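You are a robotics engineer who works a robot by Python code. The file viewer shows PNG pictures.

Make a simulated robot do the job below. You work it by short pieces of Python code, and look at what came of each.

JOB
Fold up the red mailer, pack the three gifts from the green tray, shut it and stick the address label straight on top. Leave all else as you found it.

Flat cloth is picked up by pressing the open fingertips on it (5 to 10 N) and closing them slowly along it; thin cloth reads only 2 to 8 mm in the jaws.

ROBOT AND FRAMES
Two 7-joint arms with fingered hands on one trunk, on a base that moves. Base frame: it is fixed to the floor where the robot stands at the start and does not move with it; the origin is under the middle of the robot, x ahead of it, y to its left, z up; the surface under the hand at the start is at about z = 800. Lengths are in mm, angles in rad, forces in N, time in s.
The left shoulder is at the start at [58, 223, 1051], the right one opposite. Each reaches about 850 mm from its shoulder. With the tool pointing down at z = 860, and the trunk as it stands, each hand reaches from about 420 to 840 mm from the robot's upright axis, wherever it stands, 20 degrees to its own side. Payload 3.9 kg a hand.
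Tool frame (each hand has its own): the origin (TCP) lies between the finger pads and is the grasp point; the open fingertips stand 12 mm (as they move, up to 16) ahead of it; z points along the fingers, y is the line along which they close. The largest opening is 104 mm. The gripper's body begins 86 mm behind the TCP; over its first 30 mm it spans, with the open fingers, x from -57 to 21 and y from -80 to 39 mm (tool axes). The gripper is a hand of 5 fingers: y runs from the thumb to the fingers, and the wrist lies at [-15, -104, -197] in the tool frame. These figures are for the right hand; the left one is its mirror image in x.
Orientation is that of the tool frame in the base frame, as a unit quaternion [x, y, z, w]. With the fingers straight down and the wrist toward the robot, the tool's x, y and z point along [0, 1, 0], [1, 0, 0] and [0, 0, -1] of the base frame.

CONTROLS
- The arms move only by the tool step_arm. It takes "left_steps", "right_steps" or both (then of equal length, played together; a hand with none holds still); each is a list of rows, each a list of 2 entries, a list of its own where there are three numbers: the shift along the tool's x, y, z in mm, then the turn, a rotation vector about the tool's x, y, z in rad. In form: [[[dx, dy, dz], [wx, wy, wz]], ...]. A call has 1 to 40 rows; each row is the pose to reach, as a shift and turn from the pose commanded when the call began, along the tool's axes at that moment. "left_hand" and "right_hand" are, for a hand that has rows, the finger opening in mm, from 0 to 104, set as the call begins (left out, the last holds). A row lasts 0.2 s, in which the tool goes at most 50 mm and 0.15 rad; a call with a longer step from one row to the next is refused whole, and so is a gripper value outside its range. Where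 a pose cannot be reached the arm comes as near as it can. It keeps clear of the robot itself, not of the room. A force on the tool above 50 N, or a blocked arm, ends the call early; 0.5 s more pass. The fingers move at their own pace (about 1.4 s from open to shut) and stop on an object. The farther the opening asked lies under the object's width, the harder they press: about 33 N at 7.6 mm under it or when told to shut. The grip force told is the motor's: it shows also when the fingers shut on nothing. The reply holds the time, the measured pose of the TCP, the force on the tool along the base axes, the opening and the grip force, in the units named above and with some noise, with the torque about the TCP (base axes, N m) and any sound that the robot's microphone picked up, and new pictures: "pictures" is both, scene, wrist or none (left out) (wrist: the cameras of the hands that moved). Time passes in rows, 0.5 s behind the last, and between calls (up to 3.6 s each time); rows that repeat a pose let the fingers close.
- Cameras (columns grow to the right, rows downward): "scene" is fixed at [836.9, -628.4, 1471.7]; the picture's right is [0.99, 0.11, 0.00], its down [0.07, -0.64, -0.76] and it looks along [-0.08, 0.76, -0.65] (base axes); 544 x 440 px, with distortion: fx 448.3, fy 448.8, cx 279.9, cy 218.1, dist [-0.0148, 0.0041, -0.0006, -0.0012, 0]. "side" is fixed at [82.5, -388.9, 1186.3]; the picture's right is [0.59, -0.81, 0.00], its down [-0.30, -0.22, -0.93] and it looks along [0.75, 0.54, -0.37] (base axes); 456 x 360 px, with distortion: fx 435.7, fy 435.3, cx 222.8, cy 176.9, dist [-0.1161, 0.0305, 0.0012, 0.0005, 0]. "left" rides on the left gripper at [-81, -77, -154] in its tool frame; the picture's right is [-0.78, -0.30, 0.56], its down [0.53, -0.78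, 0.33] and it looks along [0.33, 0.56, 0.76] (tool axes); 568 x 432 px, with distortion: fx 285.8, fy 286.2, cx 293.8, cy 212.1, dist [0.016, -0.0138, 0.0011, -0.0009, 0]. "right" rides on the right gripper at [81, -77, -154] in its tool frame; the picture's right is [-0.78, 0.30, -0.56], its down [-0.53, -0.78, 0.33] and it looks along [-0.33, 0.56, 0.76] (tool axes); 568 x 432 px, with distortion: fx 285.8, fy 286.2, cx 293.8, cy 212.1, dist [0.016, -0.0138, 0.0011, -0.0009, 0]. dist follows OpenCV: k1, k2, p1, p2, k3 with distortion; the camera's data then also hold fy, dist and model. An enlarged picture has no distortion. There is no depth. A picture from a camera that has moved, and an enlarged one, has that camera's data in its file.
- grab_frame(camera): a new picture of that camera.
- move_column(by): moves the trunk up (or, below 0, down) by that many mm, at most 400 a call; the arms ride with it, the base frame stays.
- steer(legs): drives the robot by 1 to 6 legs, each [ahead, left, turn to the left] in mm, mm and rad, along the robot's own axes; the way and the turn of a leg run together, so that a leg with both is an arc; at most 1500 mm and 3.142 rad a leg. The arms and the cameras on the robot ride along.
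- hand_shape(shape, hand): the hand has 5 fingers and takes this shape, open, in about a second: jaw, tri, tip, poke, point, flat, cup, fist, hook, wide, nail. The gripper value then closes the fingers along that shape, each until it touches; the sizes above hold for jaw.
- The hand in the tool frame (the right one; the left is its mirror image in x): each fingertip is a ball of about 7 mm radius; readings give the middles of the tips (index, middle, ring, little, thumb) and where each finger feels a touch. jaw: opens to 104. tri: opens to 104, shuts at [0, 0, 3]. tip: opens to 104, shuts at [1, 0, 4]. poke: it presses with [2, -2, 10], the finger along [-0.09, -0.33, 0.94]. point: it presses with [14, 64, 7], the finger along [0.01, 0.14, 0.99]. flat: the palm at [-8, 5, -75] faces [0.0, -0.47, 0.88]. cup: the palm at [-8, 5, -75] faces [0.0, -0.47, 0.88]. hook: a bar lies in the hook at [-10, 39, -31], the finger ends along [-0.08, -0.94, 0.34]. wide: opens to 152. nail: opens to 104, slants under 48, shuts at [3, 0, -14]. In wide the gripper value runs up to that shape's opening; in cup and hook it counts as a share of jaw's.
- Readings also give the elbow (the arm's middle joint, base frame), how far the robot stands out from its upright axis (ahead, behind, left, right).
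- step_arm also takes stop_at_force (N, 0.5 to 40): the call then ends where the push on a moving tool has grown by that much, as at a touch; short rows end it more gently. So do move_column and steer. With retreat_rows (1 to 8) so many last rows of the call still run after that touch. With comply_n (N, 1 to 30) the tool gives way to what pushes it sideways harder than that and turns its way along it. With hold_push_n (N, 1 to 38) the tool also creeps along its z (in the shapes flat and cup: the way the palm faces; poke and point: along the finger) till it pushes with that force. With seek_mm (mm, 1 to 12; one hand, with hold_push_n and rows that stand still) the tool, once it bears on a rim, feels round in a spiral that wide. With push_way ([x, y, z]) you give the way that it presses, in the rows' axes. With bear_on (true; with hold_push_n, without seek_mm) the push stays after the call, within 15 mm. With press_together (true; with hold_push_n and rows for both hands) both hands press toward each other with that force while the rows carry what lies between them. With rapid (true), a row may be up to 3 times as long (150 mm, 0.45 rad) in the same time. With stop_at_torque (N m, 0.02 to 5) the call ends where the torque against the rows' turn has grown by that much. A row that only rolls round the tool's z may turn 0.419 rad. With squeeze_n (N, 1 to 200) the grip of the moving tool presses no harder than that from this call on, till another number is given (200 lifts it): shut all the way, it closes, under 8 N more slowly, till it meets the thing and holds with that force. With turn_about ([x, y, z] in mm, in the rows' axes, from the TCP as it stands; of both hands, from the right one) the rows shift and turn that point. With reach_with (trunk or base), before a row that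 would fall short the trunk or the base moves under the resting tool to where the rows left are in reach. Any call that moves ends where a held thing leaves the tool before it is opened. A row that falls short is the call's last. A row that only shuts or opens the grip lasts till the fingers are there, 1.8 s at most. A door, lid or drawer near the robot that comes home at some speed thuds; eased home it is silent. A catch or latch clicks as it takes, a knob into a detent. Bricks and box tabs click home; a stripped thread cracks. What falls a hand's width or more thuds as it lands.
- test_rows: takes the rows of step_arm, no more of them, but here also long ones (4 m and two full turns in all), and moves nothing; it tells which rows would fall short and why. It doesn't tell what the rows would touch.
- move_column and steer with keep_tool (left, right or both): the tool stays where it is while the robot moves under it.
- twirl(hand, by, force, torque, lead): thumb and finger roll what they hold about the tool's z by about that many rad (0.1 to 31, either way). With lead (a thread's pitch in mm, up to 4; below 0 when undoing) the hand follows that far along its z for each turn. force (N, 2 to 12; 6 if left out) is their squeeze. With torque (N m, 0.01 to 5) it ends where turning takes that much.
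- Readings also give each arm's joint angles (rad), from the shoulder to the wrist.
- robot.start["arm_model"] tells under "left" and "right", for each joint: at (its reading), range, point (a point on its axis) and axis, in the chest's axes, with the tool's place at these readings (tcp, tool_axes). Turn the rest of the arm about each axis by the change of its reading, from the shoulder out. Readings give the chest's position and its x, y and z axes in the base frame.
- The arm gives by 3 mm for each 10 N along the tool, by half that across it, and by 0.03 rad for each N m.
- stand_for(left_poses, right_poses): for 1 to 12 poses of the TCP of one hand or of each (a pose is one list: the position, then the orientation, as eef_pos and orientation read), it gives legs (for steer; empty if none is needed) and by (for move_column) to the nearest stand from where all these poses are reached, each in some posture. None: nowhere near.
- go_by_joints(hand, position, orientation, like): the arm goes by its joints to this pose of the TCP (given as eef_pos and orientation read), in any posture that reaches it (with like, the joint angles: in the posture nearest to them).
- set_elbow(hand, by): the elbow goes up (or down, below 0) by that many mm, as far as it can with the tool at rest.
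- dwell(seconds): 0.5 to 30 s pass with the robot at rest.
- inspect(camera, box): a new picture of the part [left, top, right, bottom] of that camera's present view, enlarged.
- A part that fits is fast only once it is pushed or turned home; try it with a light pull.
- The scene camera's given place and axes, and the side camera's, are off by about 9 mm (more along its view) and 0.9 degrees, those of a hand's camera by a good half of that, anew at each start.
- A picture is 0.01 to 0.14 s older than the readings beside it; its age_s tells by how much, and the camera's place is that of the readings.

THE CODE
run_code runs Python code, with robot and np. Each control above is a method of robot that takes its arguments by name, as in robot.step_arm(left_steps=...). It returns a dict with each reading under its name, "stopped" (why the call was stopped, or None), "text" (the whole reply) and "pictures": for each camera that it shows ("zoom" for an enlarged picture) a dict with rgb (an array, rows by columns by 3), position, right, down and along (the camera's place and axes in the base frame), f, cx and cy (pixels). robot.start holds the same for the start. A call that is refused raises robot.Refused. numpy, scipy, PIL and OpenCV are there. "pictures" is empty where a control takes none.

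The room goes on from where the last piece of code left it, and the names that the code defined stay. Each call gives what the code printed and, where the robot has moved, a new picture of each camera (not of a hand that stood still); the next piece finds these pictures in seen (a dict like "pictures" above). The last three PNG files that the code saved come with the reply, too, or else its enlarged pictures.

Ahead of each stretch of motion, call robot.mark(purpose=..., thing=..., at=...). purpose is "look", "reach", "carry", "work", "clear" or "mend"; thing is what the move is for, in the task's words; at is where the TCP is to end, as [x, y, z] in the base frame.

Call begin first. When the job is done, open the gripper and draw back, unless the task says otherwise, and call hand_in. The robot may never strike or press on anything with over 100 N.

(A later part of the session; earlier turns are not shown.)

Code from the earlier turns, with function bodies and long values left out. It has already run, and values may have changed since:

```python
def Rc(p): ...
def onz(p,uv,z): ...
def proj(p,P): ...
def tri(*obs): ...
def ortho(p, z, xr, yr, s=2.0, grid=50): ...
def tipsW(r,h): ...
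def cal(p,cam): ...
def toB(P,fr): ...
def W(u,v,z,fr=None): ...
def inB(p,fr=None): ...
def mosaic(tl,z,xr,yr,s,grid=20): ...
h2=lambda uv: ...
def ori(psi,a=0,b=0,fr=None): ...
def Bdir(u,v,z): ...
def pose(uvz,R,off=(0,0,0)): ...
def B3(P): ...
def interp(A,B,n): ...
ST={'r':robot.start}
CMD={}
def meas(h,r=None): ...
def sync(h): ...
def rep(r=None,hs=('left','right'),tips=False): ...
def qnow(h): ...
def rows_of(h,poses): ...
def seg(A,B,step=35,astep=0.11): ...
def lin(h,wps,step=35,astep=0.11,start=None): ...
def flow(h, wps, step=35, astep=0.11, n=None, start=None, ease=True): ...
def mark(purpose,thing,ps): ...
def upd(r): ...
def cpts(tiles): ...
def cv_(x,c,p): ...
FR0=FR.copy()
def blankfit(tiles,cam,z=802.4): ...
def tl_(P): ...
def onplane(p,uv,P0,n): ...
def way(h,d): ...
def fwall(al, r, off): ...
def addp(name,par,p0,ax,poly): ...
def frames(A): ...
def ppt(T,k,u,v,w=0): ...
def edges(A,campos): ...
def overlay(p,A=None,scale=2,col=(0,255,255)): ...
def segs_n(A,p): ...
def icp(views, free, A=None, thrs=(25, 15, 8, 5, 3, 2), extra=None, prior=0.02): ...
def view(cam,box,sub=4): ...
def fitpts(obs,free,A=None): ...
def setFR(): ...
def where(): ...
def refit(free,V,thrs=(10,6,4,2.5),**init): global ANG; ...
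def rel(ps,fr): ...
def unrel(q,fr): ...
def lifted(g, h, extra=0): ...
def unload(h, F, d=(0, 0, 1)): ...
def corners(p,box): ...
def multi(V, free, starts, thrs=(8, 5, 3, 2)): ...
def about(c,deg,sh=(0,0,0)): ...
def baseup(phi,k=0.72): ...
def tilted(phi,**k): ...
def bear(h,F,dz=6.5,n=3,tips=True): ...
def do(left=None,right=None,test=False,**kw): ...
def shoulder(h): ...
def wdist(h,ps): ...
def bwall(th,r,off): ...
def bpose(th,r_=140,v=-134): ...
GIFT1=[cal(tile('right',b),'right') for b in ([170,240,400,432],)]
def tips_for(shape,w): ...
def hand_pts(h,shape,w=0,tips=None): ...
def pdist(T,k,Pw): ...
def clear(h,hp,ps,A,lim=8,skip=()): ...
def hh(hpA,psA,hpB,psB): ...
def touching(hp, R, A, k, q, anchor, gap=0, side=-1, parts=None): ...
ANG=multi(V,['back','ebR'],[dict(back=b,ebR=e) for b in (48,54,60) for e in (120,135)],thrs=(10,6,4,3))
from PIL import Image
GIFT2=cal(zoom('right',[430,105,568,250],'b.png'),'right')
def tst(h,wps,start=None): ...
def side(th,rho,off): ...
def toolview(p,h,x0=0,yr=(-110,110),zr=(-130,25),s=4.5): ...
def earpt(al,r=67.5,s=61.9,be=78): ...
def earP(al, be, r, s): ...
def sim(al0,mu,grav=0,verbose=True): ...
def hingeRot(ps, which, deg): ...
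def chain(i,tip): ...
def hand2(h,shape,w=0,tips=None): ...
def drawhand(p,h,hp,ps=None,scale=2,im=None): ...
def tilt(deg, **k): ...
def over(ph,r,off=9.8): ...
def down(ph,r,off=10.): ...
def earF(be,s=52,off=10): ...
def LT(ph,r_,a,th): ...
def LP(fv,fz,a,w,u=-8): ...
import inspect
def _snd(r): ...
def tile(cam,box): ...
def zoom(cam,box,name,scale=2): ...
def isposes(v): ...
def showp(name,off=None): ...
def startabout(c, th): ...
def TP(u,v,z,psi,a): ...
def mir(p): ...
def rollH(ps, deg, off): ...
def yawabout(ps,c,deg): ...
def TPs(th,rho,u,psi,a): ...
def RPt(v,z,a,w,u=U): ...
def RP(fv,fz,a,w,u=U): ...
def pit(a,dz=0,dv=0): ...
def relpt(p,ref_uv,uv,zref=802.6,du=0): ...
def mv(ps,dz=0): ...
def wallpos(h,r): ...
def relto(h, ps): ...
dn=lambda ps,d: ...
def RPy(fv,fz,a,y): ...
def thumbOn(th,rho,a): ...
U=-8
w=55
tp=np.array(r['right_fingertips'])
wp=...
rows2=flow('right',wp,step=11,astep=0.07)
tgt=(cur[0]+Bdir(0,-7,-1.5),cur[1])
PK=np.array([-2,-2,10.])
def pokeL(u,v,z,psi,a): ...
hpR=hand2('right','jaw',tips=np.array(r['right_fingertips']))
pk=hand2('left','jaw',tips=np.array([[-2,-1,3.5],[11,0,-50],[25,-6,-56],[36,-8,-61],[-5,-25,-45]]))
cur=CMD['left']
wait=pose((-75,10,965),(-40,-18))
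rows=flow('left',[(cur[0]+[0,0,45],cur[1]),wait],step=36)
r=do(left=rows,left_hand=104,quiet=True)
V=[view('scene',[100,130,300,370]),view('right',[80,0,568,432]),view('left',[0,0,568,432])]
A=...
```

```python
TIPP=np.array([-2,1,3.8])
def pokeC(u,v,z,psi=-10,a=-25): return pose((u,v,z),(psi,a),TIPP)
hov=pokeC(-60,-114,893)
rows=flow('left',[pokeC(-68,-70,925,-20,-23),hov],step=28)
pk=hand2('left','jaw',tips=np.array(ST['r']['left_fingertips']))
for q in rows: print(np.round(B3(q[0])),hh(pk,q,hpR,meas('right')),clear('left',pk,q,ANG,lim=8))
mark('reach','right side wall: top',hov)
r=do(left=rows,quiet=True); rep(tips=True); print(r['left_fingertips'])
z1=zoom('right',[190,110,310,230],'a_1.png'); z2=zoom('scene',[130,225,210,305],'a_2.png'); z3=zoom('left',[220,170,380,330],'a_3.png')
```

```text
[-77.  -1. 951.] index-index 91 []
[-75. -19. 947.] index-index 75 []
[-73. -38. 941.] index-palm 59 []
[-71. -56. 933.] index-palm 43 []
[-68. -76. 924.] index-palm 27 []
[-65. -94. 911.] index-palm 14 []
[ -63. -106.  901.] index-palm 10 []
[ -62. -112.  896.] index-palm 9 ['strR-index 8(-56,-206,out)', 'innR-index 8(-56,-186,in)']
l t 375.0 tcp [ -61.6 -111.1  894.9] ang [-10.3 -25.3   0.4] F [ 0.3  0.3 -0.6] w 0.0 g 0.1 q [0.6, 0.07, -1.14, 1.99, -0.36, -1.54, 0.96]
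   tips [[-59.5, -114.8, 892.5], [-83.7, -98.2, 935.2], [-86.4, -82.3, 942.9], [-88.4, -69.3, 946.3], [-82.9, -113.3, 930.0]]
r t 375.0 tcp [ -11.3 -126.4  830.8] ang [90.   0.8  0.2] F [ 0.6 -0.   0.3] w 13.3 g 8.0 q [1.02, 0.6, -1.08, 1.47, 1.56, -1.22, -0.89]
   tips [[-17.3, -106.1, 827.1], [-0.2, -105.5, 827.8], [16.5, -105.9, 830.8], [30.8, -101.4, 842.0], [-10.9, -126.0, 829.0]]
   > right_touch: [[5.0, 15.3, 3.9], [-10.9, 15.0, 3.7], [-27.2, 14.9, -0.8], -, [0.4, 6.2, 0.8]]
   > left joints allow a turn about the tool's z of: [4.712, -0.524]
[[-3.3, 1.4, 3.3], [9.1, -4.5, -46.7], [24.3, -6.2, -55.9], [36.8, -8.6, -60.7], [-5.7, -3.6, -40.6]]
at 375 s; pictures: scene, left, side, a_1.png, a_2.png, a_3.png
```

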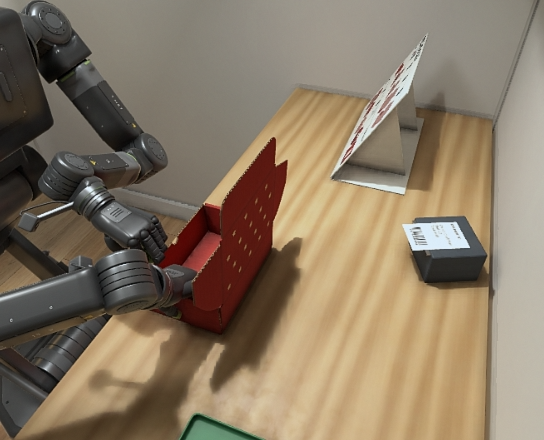

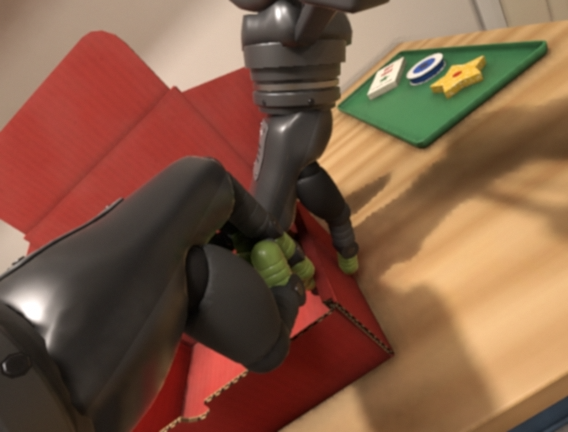

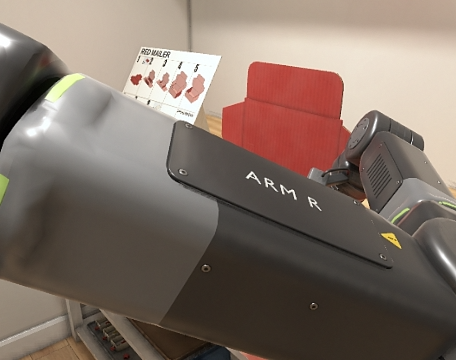

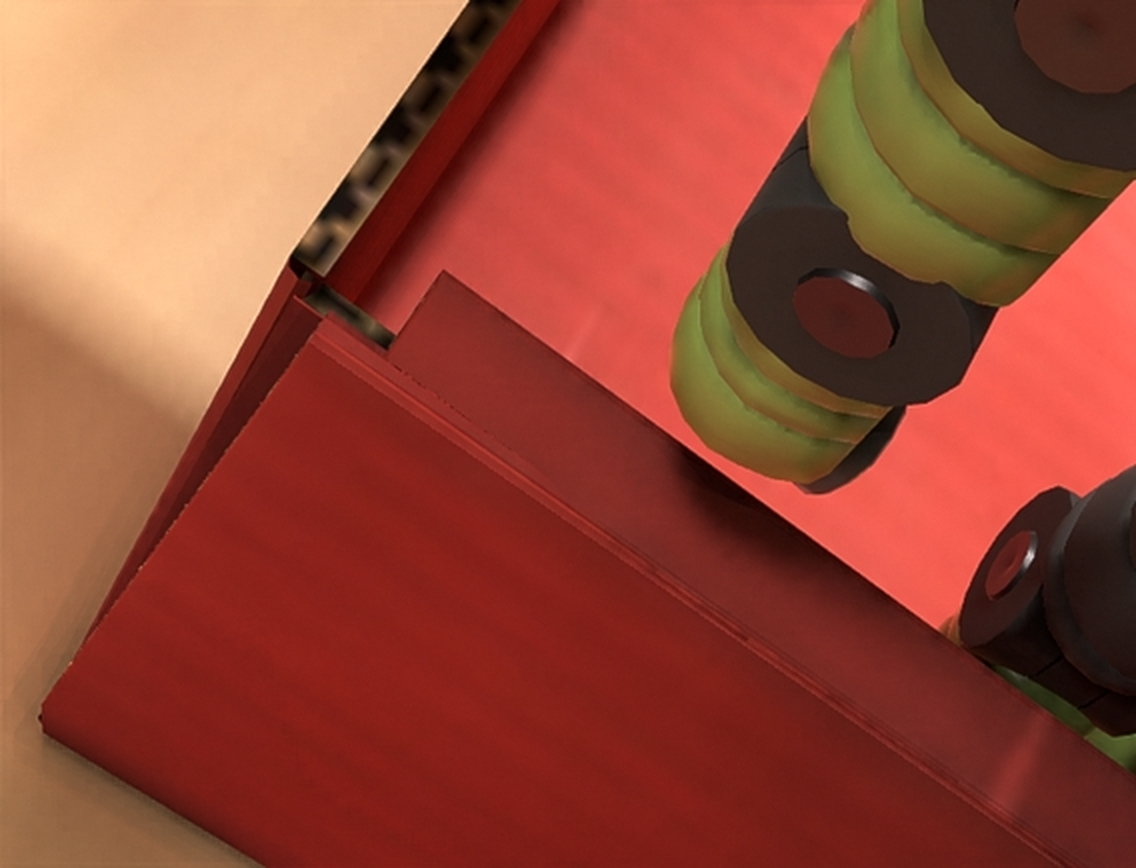

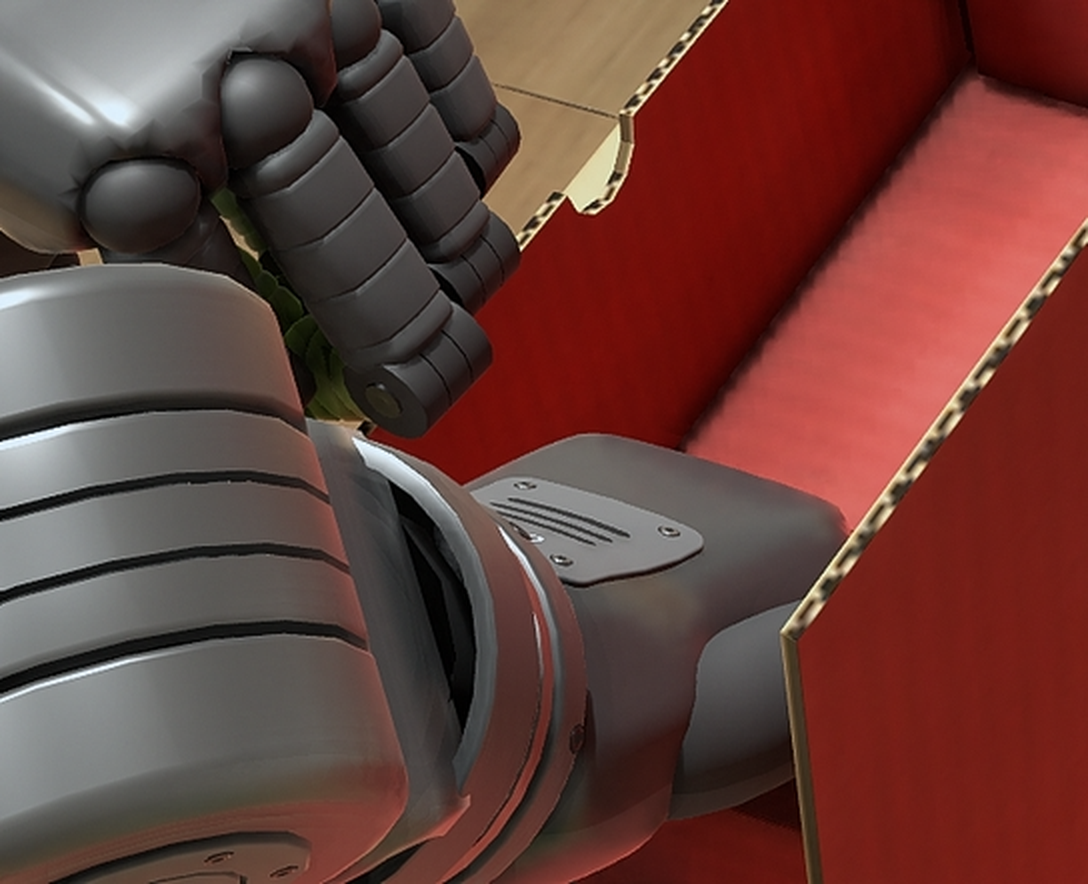

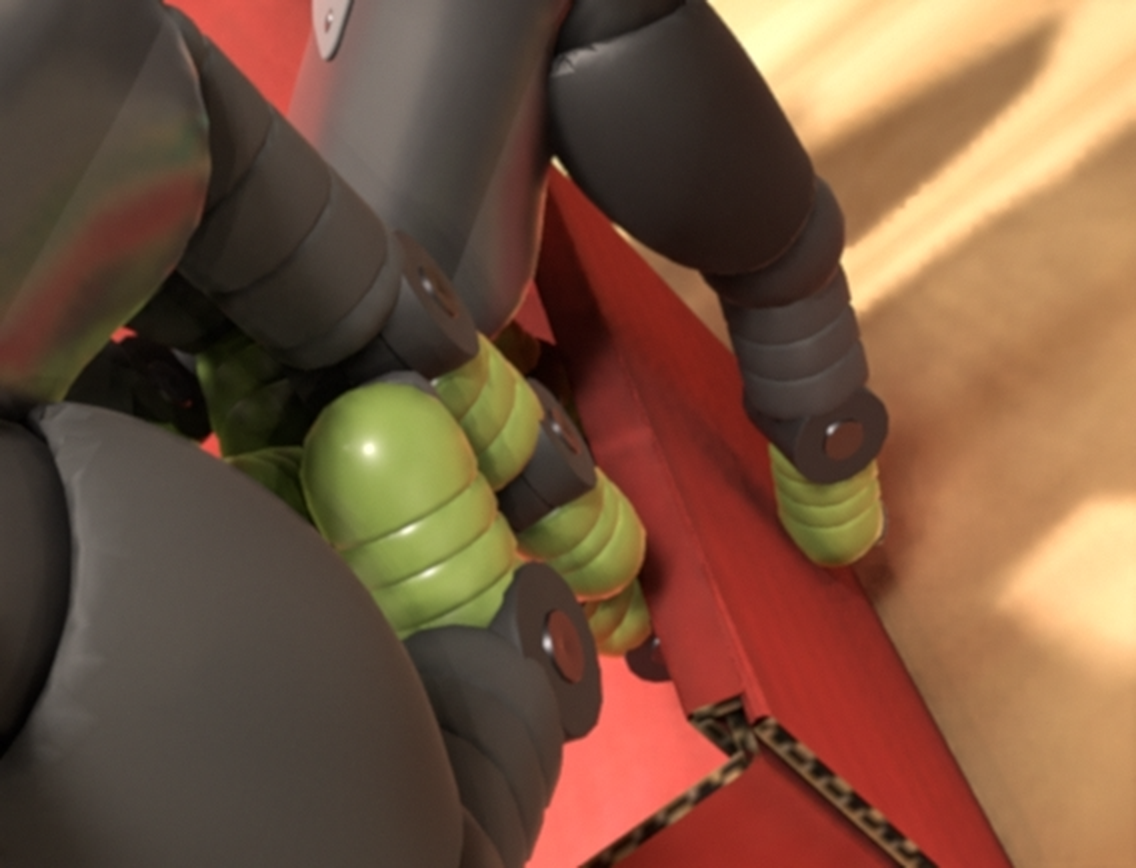

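```python
p=cal(z3,'left'); pr=cal(z1,'right')
for z in (878,880):
    print(z,'left cam inner edge',[np.round(B3(onz(p,h2(q),z)),1).tolist() for q in ((690,718),(580,445))],'outer',np.round(B3(onz(p,h2((762,716)),z-2)),1))
    print(z,'right cam inner edge',[np.round(B3(onz(pr,h2(q),z)),1).tolist() for q in ((443,270),(950,640))])
tipw=tipsW(ST['r'],'left')[0]
print('tip',np.round(B3(tipw),1),'in left zoom',proj(p,tipw[None])*2,'in right zoom',proj(pr,tipw[None])*2)
print('tri corner',np.round(B3(tri((p,h2((690,718))),(pr,h2((443,270))))[0]),1) if isinstance(tri((p,h2((690,718))),(pr,h2((443,270)))),tuple) else np.round(B3(tri((p,h2((690,718))),(pr,h2((443,270))))),1))
GIFT3=cal(zoom('left',[350,35,510,125],'a_1.png'),'left'); TRAY3=cal(zoom('left',[320,10,560,170],'a_2.png'),'left')
```

```text
878 left cam inner edge [[-78.1, -114.0, 878.0], [-22.0, -111.7, 878.0]] outer [ -82.2 -121.3  876. ]
878 right cam inner edge [[-79.1, -112.5, 878.0], [-36.7, -112.6, 878.0]]
880 left cam inner edge [[-80.2, -114.8, 880.0], [-24.9, -112.6, 880.0]] outer [ -84.2 -122.1  878. ]
880 right cam inner edge [[-79.2, -114.1, 880.0], [-37.6, -114.2, 880.0]]
tip [ -59.5 -114.8  892.5] in left zoom [[584.72486307 539.55280854]] in right zoom [[790.38732061 375.63025699]]
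tri corner [ -79.3 -114.2  879.5]
at 375 s; pictures: a_1.png, a_2.png
```

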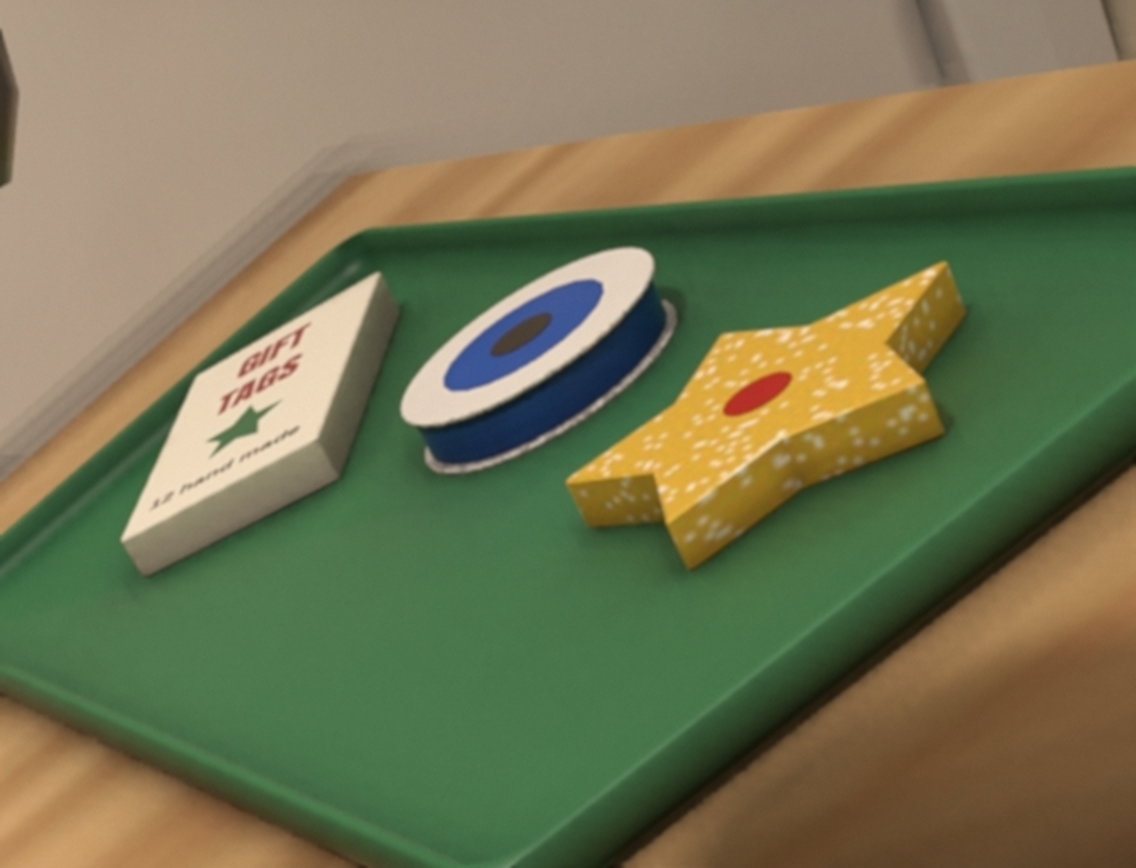

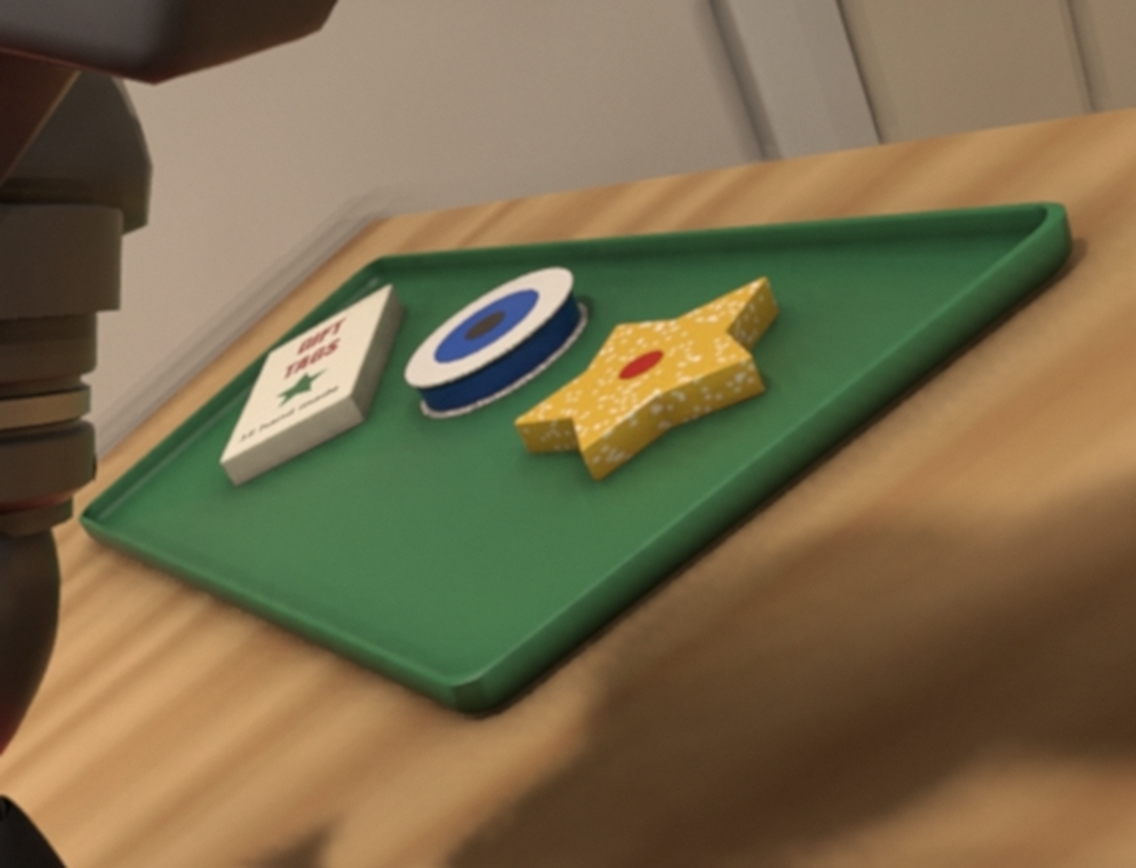

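```python
mark('work','right side wall: press tabs home',dn(hov,17))
r=do(left=[dn(hov,d) for d in (3,6,8.5,11,13.5,15.5,17,17,17)],quiet=True); rep(tips=True)
z1=zoom('right',[190,110,310,230],'a_1.png'); z3=zoom('left',[220,170,380,330],'a_3.png')
```

```text
l t 376.9 tcp [ -62.9 -110.7  886.7] ang [-10.  -26.1  -0.2] F [-3.1  2.1 15.2] w 0.0 g 0.1 q [0.59, 0.08, -1.16, 1.97, -0.38, -1.51, 0.99]
   tips [[-59.4, -113.0, 883.9], [-85.5, -97.3, 926.6], [-88.3, -81.3, 934.1], [-90.3, -68.2, 937.3], [-84.6, -112.5, 921.6]]
r t 376.9 tcp [ -11.8 -127.1  830.5] ang [90.   1.   0.2] F [ 1.5 -1.  -0.2] w 14.1 g 7.8 q [1.02, 0.6, -1.08, 1.47, 1.56, -1.22, -0.89]
   tips [[-17.8, -107.6, 826.7], [-0.7, -106.2, 827.5], [16.0, -106.6, 830.5], [30.2, -102.1, 841.6], [-12.1, -127.9, 828.9]]
   > left_mean force: [-1.19, 2.8, 14.96]
   > left_touch: [[-1.2, 4.1, 10.8], -, -, -, -]
   > right_mean force: [1.6, -1.11, 0.11]
   > right_touch: [[5.9, 15.2, 2.4], [-11.1, 15.5, 3.4], [-26.8, 14.7, -0.1], -, [0.4, 4.4, 0.8]]
   > left joints allow a turn about the tool's z of: [4.712, -0.524]
   > heard: click, click
at 377 s; pictures: scene, left, side, a_1.png, a_3.png
```

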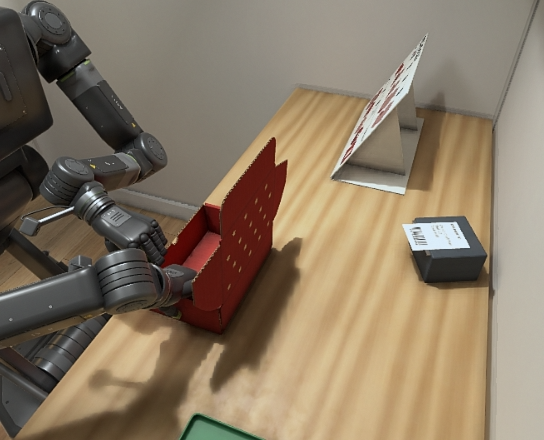

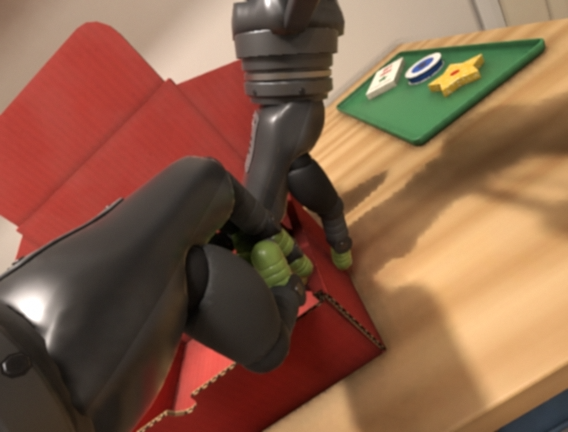

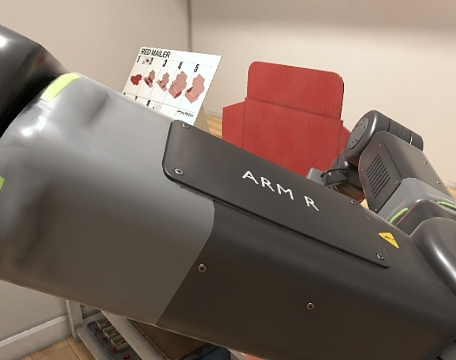

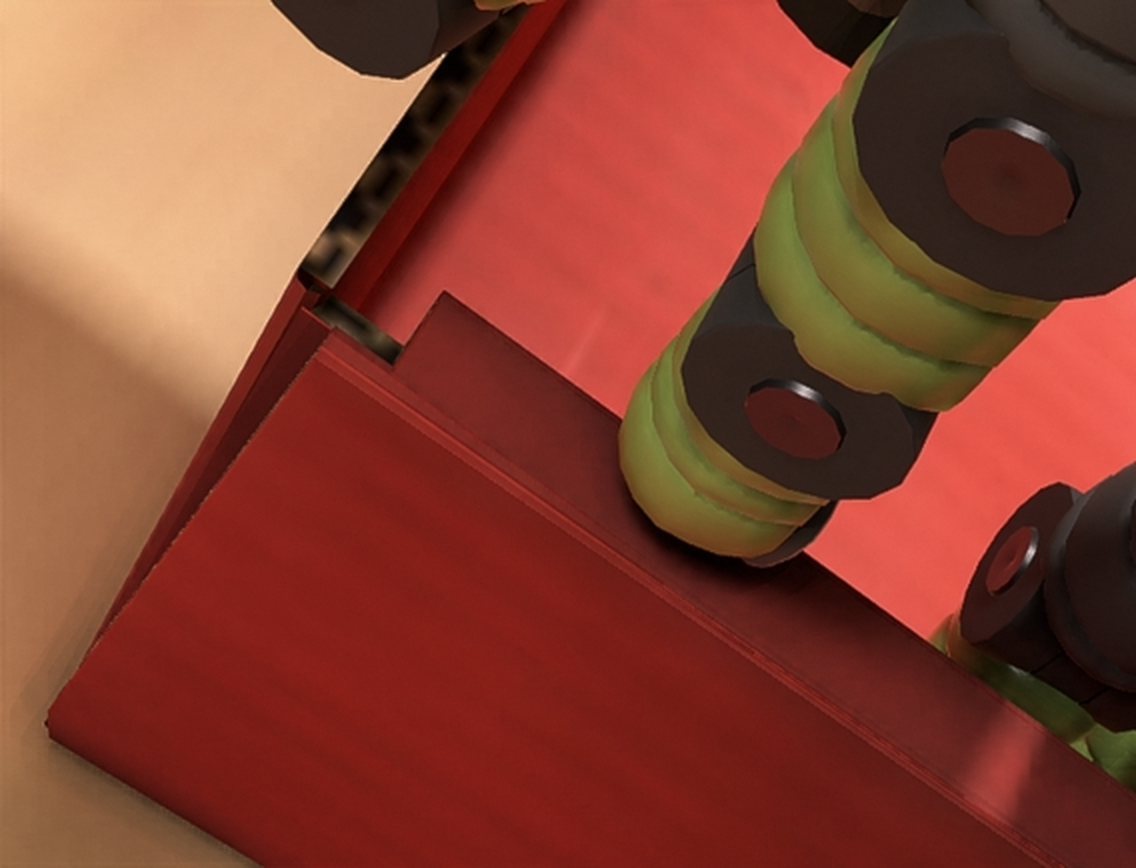

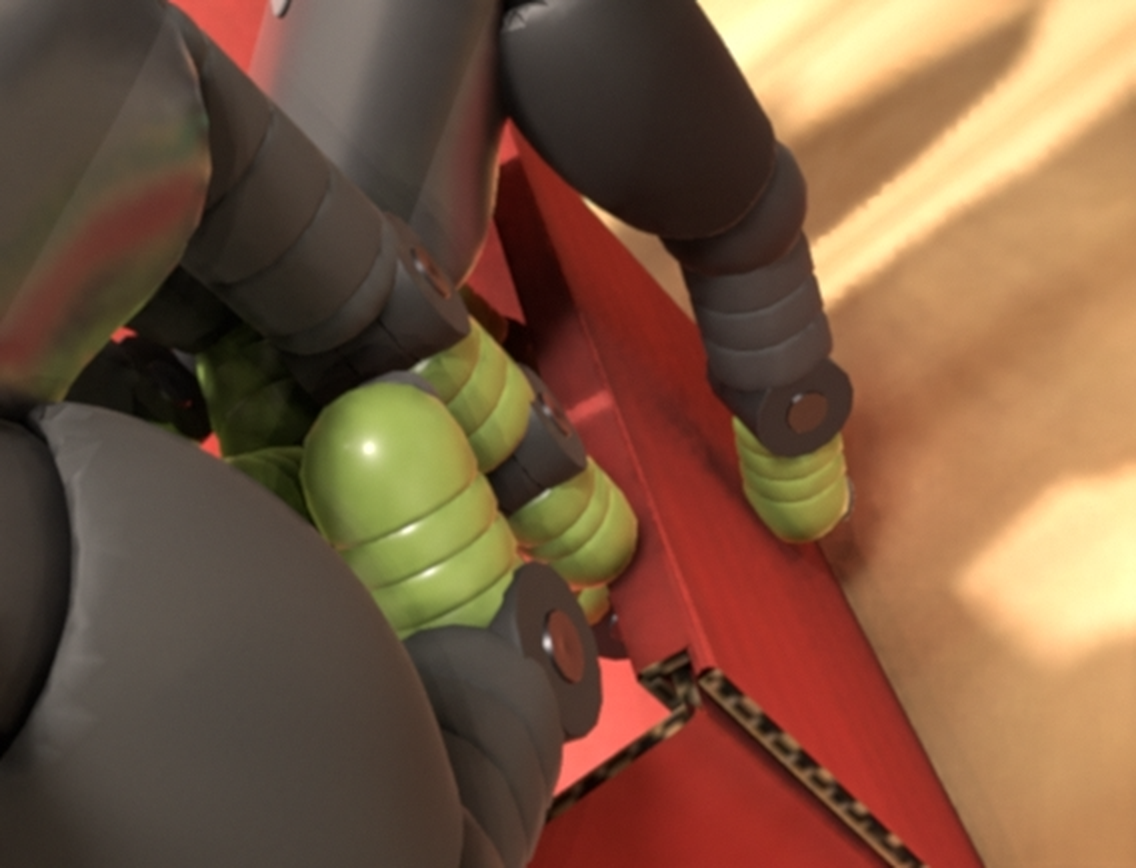

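```python
for g_,n in ((GIFT1,'a_1.png'),(GIFT2,'a_2.png')):
    im=Image.fromarray(g_['rgb']); im.resize((im.width*2,im.height*2),Image.LANCZOS).save(n); print(np.round(toB(g_['position'],FR0)),g_['position'][2])
print(np.round(toB(GIFT3['position'],FR0)),GIFT3['position'][2])
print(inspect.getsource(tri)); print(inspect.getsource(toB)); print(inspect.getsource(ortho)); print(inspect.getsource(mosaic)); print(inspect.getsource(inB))
```

```text
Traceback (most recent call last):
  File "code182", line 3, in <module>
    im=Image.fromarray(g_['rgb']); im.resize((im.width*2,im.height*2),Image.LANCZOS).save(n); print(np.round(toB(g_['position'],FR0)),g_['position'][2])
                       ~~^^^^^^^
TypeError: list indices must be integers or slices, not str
at 377 s; pictures: none, as the robot has not moved
```

```python
def desc(x): return type(x).__name__, (len(x) if isinstance(x,(list,tuple)) else '')
print(desc(GIFT1),desc(GIFT2))
Gs=[]
for G in (GIFT1,GIFT2):
    for g_ in (G if isinstance(G,(list,tuple)) else [G]):
        if isinstance(g_,dict): Gs.append(g_); print(np.round(toB(np.array(g_['position']),FR0)),round(g_['position'][2]),g_['rgb'].shape,round(g_['f']))
ims=[Image.fromarray(g_['rgb']) for g_ in Gs]
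Wd=sum(i.width for i in ims[:3]); sheet=Image.new('RGB',(570*min(len(ims),3),440*((len(ims)+2)//3)))
for k,i in enumerate(ims): sheet.paste(i,(570*(k%3),440*(k//3)))
sheet.save('a_1.png')
```

```text
('list', 1) ('dict', '')
[ -29. -347.] 980 (434, 568, 3) 651
[-224. -124.] 1061 (434, 568, 3) 855
at 377 s; pictures: a_1.png
```

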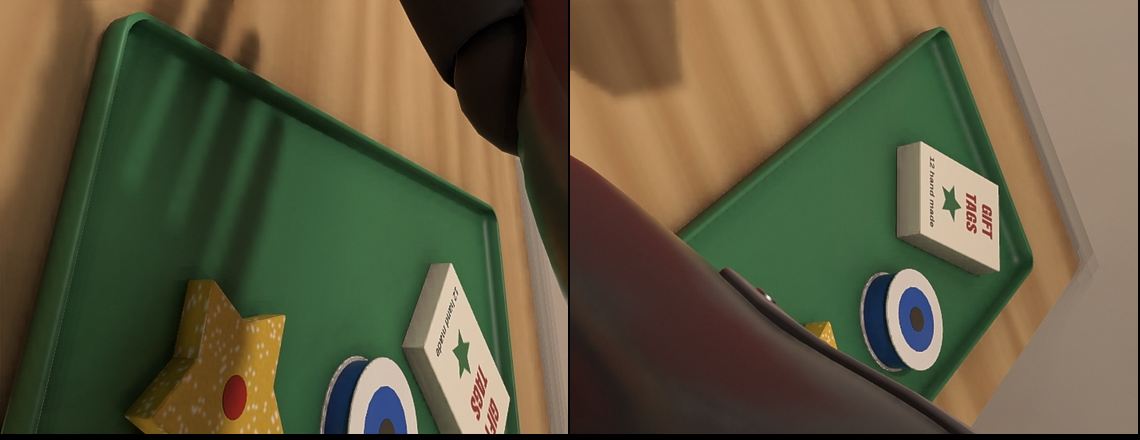

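```python
G1,G2=Gs; G3=GIFT3
def F0(P): P=np.array(P); return np.round(np.r_[toB(P,FR0),P[2]],1)
def T0(*o): P,res=tri(*o); return F0(P),res
print('tag 12 top',T0((G1,(451,264)),(G2,(350,142)),(G3,h2((121,542)))))
print('tag made top',T0((G1,(421,346)),(G2,(345,235)),(G3,h2((317,441)))))
print('tag 12 bot',T0((G1,(432,264)),(G2,(327,146)),(G3,h2((146,577)))))
print('tag made bot',T0((G1,(402,347)),(G2,(326,237)),(G3,h2((338,476)))))
print('tag far',T0((G2,(429,270)),(G3,h2((381,273)))),T0((G2,(428,186)),(G3,h2((196,373)))))
print('spool',T0((G2,(348,319)),(G3,h2((520,335)))))
print('star dot',T0((G1,(235,397)),(G3,h2((757,394)))))
print('star A',T0((G1,(286,314)),(G3,h2((566,483)))),'B',T0((G1,(215,280)),(G3,h2((667,524)))),'Bbot',T0((G1,(189,280)),(G3,h2((691,570)))))
```

```text
tag 12 top (array([ 337.5, -294.6,  816. ]), array([0.1, 1.4, 1.5]))
tag made top (array([ 296.5, -334.4,  815.9]), array([0.2, 1.6, 1.7]))
tag 12 bot (array([ 337.4, -294.3,  804.4]), array([0.2, 0.8, 0.8]))
tag made bot (array([ 298.7, -335. ,  805. ]), array([0.1, 1.1, 1.2]))
tag far (array([ 378.7, -400.7,  811.3]), array([1., 1.])) (array([ 391.2, -350.4,  821.1]), array([1.2, 1.2]))
spool (array([ 266.1, -371.9,  815.2]), array([1.4, 1.4]))
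star dot (array([ 166.3, -354.8,  814.9]), array([0.1, 0.1]))
star A (array([ 191.6, -329.8,  814.4]), array([0.3, 0.3])) B (array([ 151.6, -323.2,  813.9]), array([0.4, 0.4])) Bbot (array([ 150.1, -323. ,  803.8]), array([0.1, 0.1]))
at 377 s; pictures: none, as the robot has not moved
```

```python
ims=[mosaic([inB(g_,FR0)],816,(80,440),(-480,-230),2.2,20) for g_ in (G1,G2,TRAY3)]
Image.fromarray(np.hstack(ims)).save('a_1.png')
star={k:F0(onz(G3,h2(q),815.5))[:2] for k,q in dict(A=(566,483),AB=(654,475),B=(667,524),BC=(783,440),C=(923,380),CD=(886,342),D=(946,262),DE=(812,323),E=(722,333),EA=(676,404),c=(757,394)).items()}
print(star); print({k:round(float(np.linalg.norm(v-star['c'])),1) for k,v in star.items()})
```

```text
{'A': array([ 188.6, -328.6]), 'AB': array([ 166.4, -332.6]), 'B': array([ 147.7, -321.6]), 'BC': array([ 144.2, -343.2]), 'C': array([ 128.7, -358.5]), 'CD': array([ 148. , -367.5]), 'D': array([ 157. , -387.6]), 'DE': array([ 172.9, -372.5]), 'E': array([ 195.3, -370.1]), 'EA': array([ 183.9, -350.8]), 'c': array([ 164.8, -354.1])}
{'A': 34.9, 'AB': 21.6, 'B': 36.7, 'BC': 23.3, 'C': 36.4, 'CD': 21.5, 'D': 34.4, 'DE': 20.1, 'E': 34.4, 'EA': 19.4, 'c': 0.0}
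at 377 s; pictures: a_1.png
```

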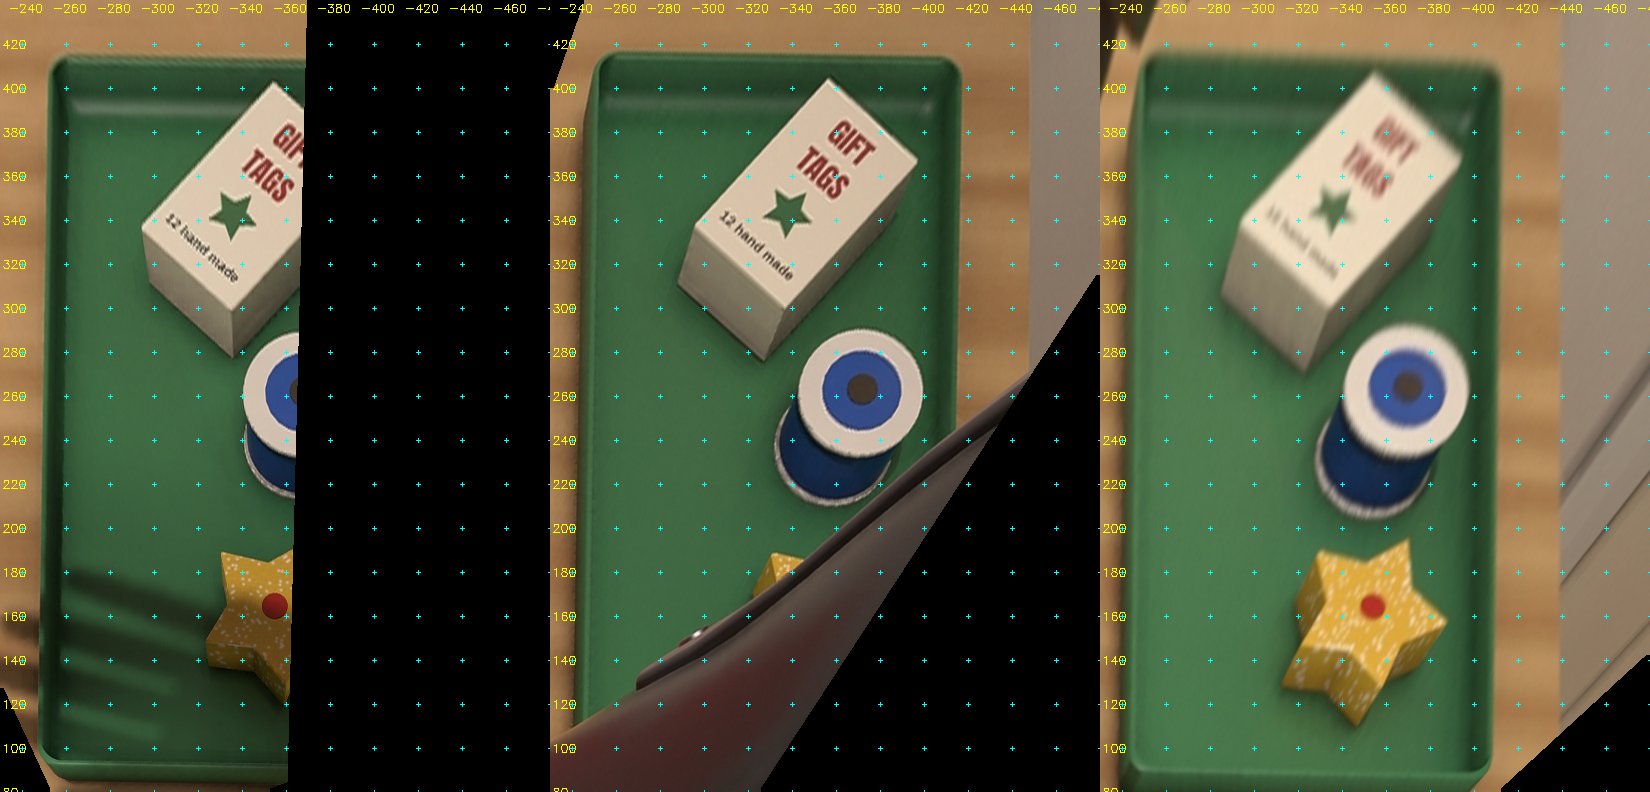

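```python
def P0_(u,v,z,psi,a=0,b=0): return (W(u,v,z,FR0),ori(psi,a,b,FR0))
def aslist(ps): return [float(x) for x in ps[0]]+[float(x) for x in ps[1].as_quat()]
picks=[P0_(168,-356,812,-28),P0_(263,-371,812,0),P0_(351.5,-345.5,812,48)]
places=[P0_(-5,-40,815,60),P0_(-5,20,815,60),P0_(-5,80,815,80)]
for L in ([picks[0]],[picks[1]],[picks[2]],[P0_(351.5,-345.5,812,-42)],picks,picks+places):
    print(robot.stand_for(right_poses=[aslist(p) for p in L])['text'])
print(ST['r']['robot x, y, heading'],ST['r']['stands out'],ST['r']['chest position'],ST['r']['trunk travel left (down, up)'])
print(robot.start['text'][-700:])
```

```text
legs: [[75.0, 0.0, 0.0]]
by: 0.0
legs: [[75.0, -75.0, 0.0]]
by: -200.0
legs: [[75.0, -225.0, 0.0], [0.0, 0.0, 0.524]]
by: -200.0
legs: [[75.0, -75.0, 0.0], [0.0, 0.0, 0.524]]
by: -200.0
legs: [[75.0, -225.0, 0.0], [0.0, 0.0, 0.524]]
by: -200.0
legs: [[75.0, -150.0, 0.0], [0.0, 0.0, 0.524]]
by: -200.0
[163.3, 67.6, -0.259] [549.0, 377.0, 304.0, 473.0] [147.3, 74.0, 1168.4] [-284.0, 107.0]
.6, 971.6]
right_eef_pos: [467.2, -190.5, 1018.4]
right_orientation: [0.707, 0.707, -0.001, 0.0]
right_force: [-0.9, 0.4, 0.5]
right_moment: [-0.01, 0.0, 0.04]
right_gripper_width: 103.3
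right_grip_force: 0.0
right_shape: jaw
right_fingertips: [[6.8, 58.1, 2.6], [-11.1, 59.0, 4.3], [-27.9, 58.3, 0.1], [-43.3, 57.6, -19.2], [-0.1, -58.2, 1.6]]
right_joint angles: [1.653, 0.792, -0.846, 2.114, -1.934, 1.937, -2.072]
right_elbow: [298.8, -445.9, 1041.4]
trunk travel left (down, up): [-175.0, 216.0]
robot x, y, heading: [-0.1, 1.4, -0.0]
stands out: [617.0, 423.0, 519.0, 522.0]
chest position: [20.0, 0.7, 1055.5]
chest axes: [[0.9857, 0.0, -0.1686], [0.0, 1.0, -0.0002], [0.1686, 0.0002, 0.9857]]
at 377 s; pictures: scene, side
```

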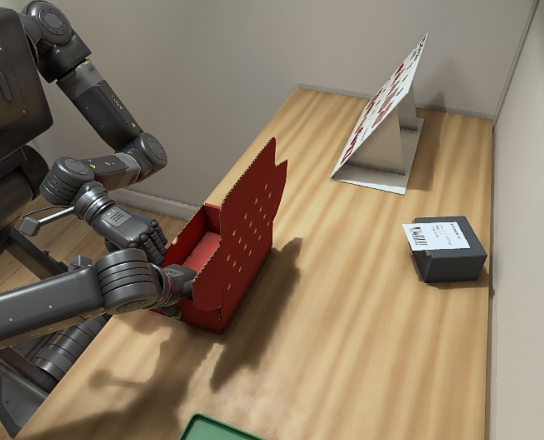

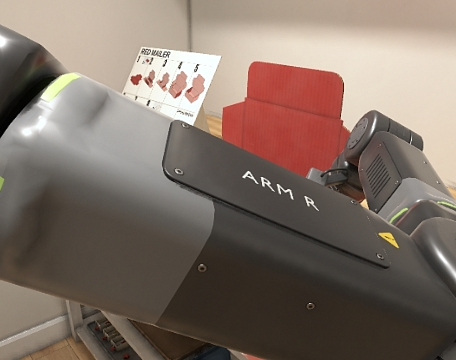

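```python
B1=cal(zoom('right',[0,0,260,300],'a_1.png'),'right')
B2=cal(zoom('scene',[0,150,200,440],'a_2.png'),'scene')
B3_=V[2][0]; Image.fromarray(B3_['rgb']).resize((1136,864)).save('a_3.png')
print(F0(B1['position']),F0(B3_['position']))
```

```text
[ -89.4 -172.2  986. ] [-217.3   47.1 1077.5]
at 377 s; pictures: a_1.png, a_2.png, a_3.png
```

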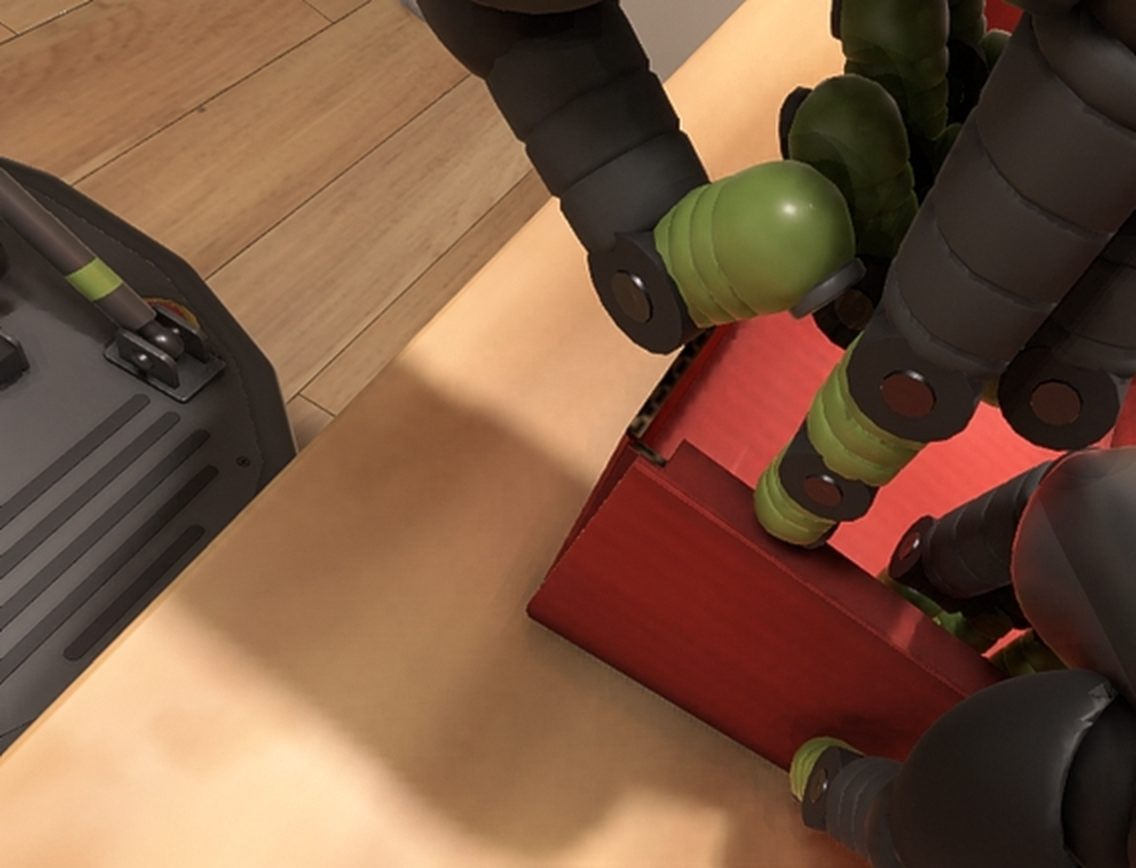

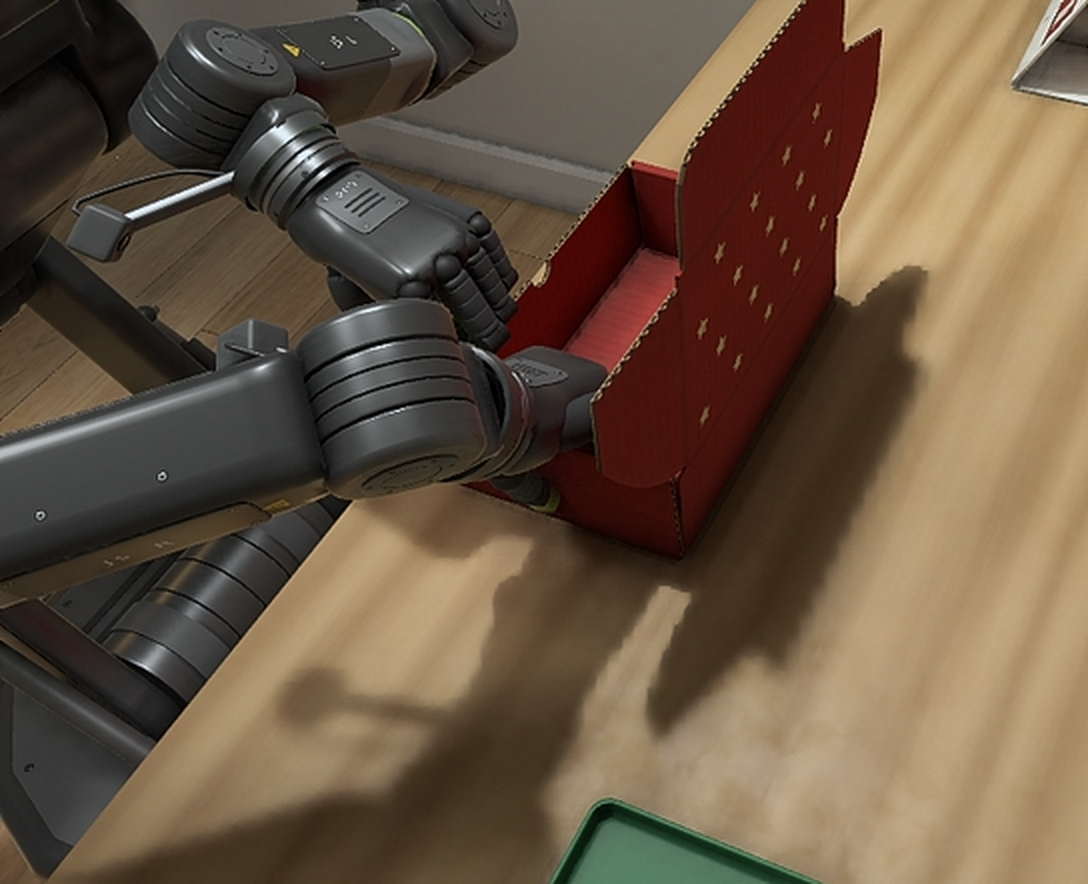

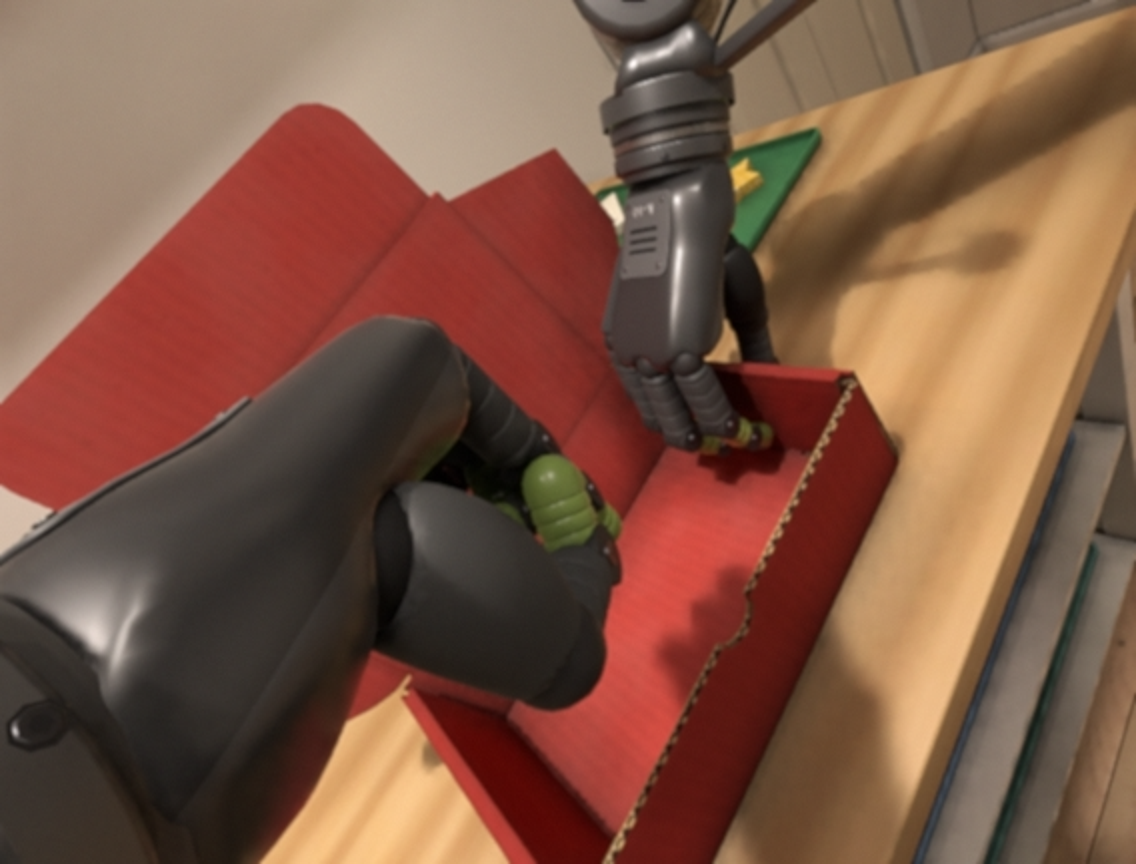

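```python
rb=toB(np.array(ST['r']['robot x, y, heading'][:2]),FR0); print('axis',rb)
for z in (100,150,200,250,300):
    a=F0(onz(B1,h2((68,655)),z)); b=F0(onz(B1,h2((198,532)),z))
    print(z,'rib mid',np.round((a+b)[:2]/2-rb),'outline',[np.round(F0(onz(B1,h2(q),z-15))[:2]-rb).tolist() for q in ((0,158),(62,178),(190,260),(270,370),(297,450))])
for z in (0,60,120): print(z,'bottom shelf edge',[F0(onz(B3_,h2(q),z))[:2].tolist() for q in ((1136,600),(1090,740),(1050,860))])
```

```text
axis [-498.33966932   -2.67703524]
100 rib mid [156.  38.] outline [[-176.0, 333.0], [-137.0, 351.0], [-21.0, 351.0], [97.0, 294.0], [164.0, 233.0]]
150 rib mid [170.  26.] outline [[-144.0, 305.0], [-107.0, 322.0], [3.0, 322.0], [114.0, 268.0], [178.0, 211.0]]
200 rib mid [185.  14.] outline [[-111.0, 277.0], [-77.0, 293.0], [27.0, 293.0], [131.0, 242.0], [191.0, 188.0]]
250 rib mid [199.   3.] outline [[-79.0, 249.0], [-46.0, 264.0], [50.0, 265.0], [149.0, 217.0], [205.0, 166.0]]
300 rib mid [213.  -9.] outline [[-46.0, 221.0], [-16.0, 235.0], [74.0, 236.0], [166.0, 191.0], [218.0, 144.0]]
0 bottom shelf edge [[-85.3, -363.8], [-81.9, -151.4], [-78.8, 10.8]]
60 bottom shelf edge [[-92.6, -340.9], [-89.4, -140.4], [-86.5, 12.8]]
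120 bottom shelf edge [[-100.0, -318.0], [-97.0, -129.3], [-94.3, 14.9]]
at 377 s; pictures: none, as the robot has not moved
```

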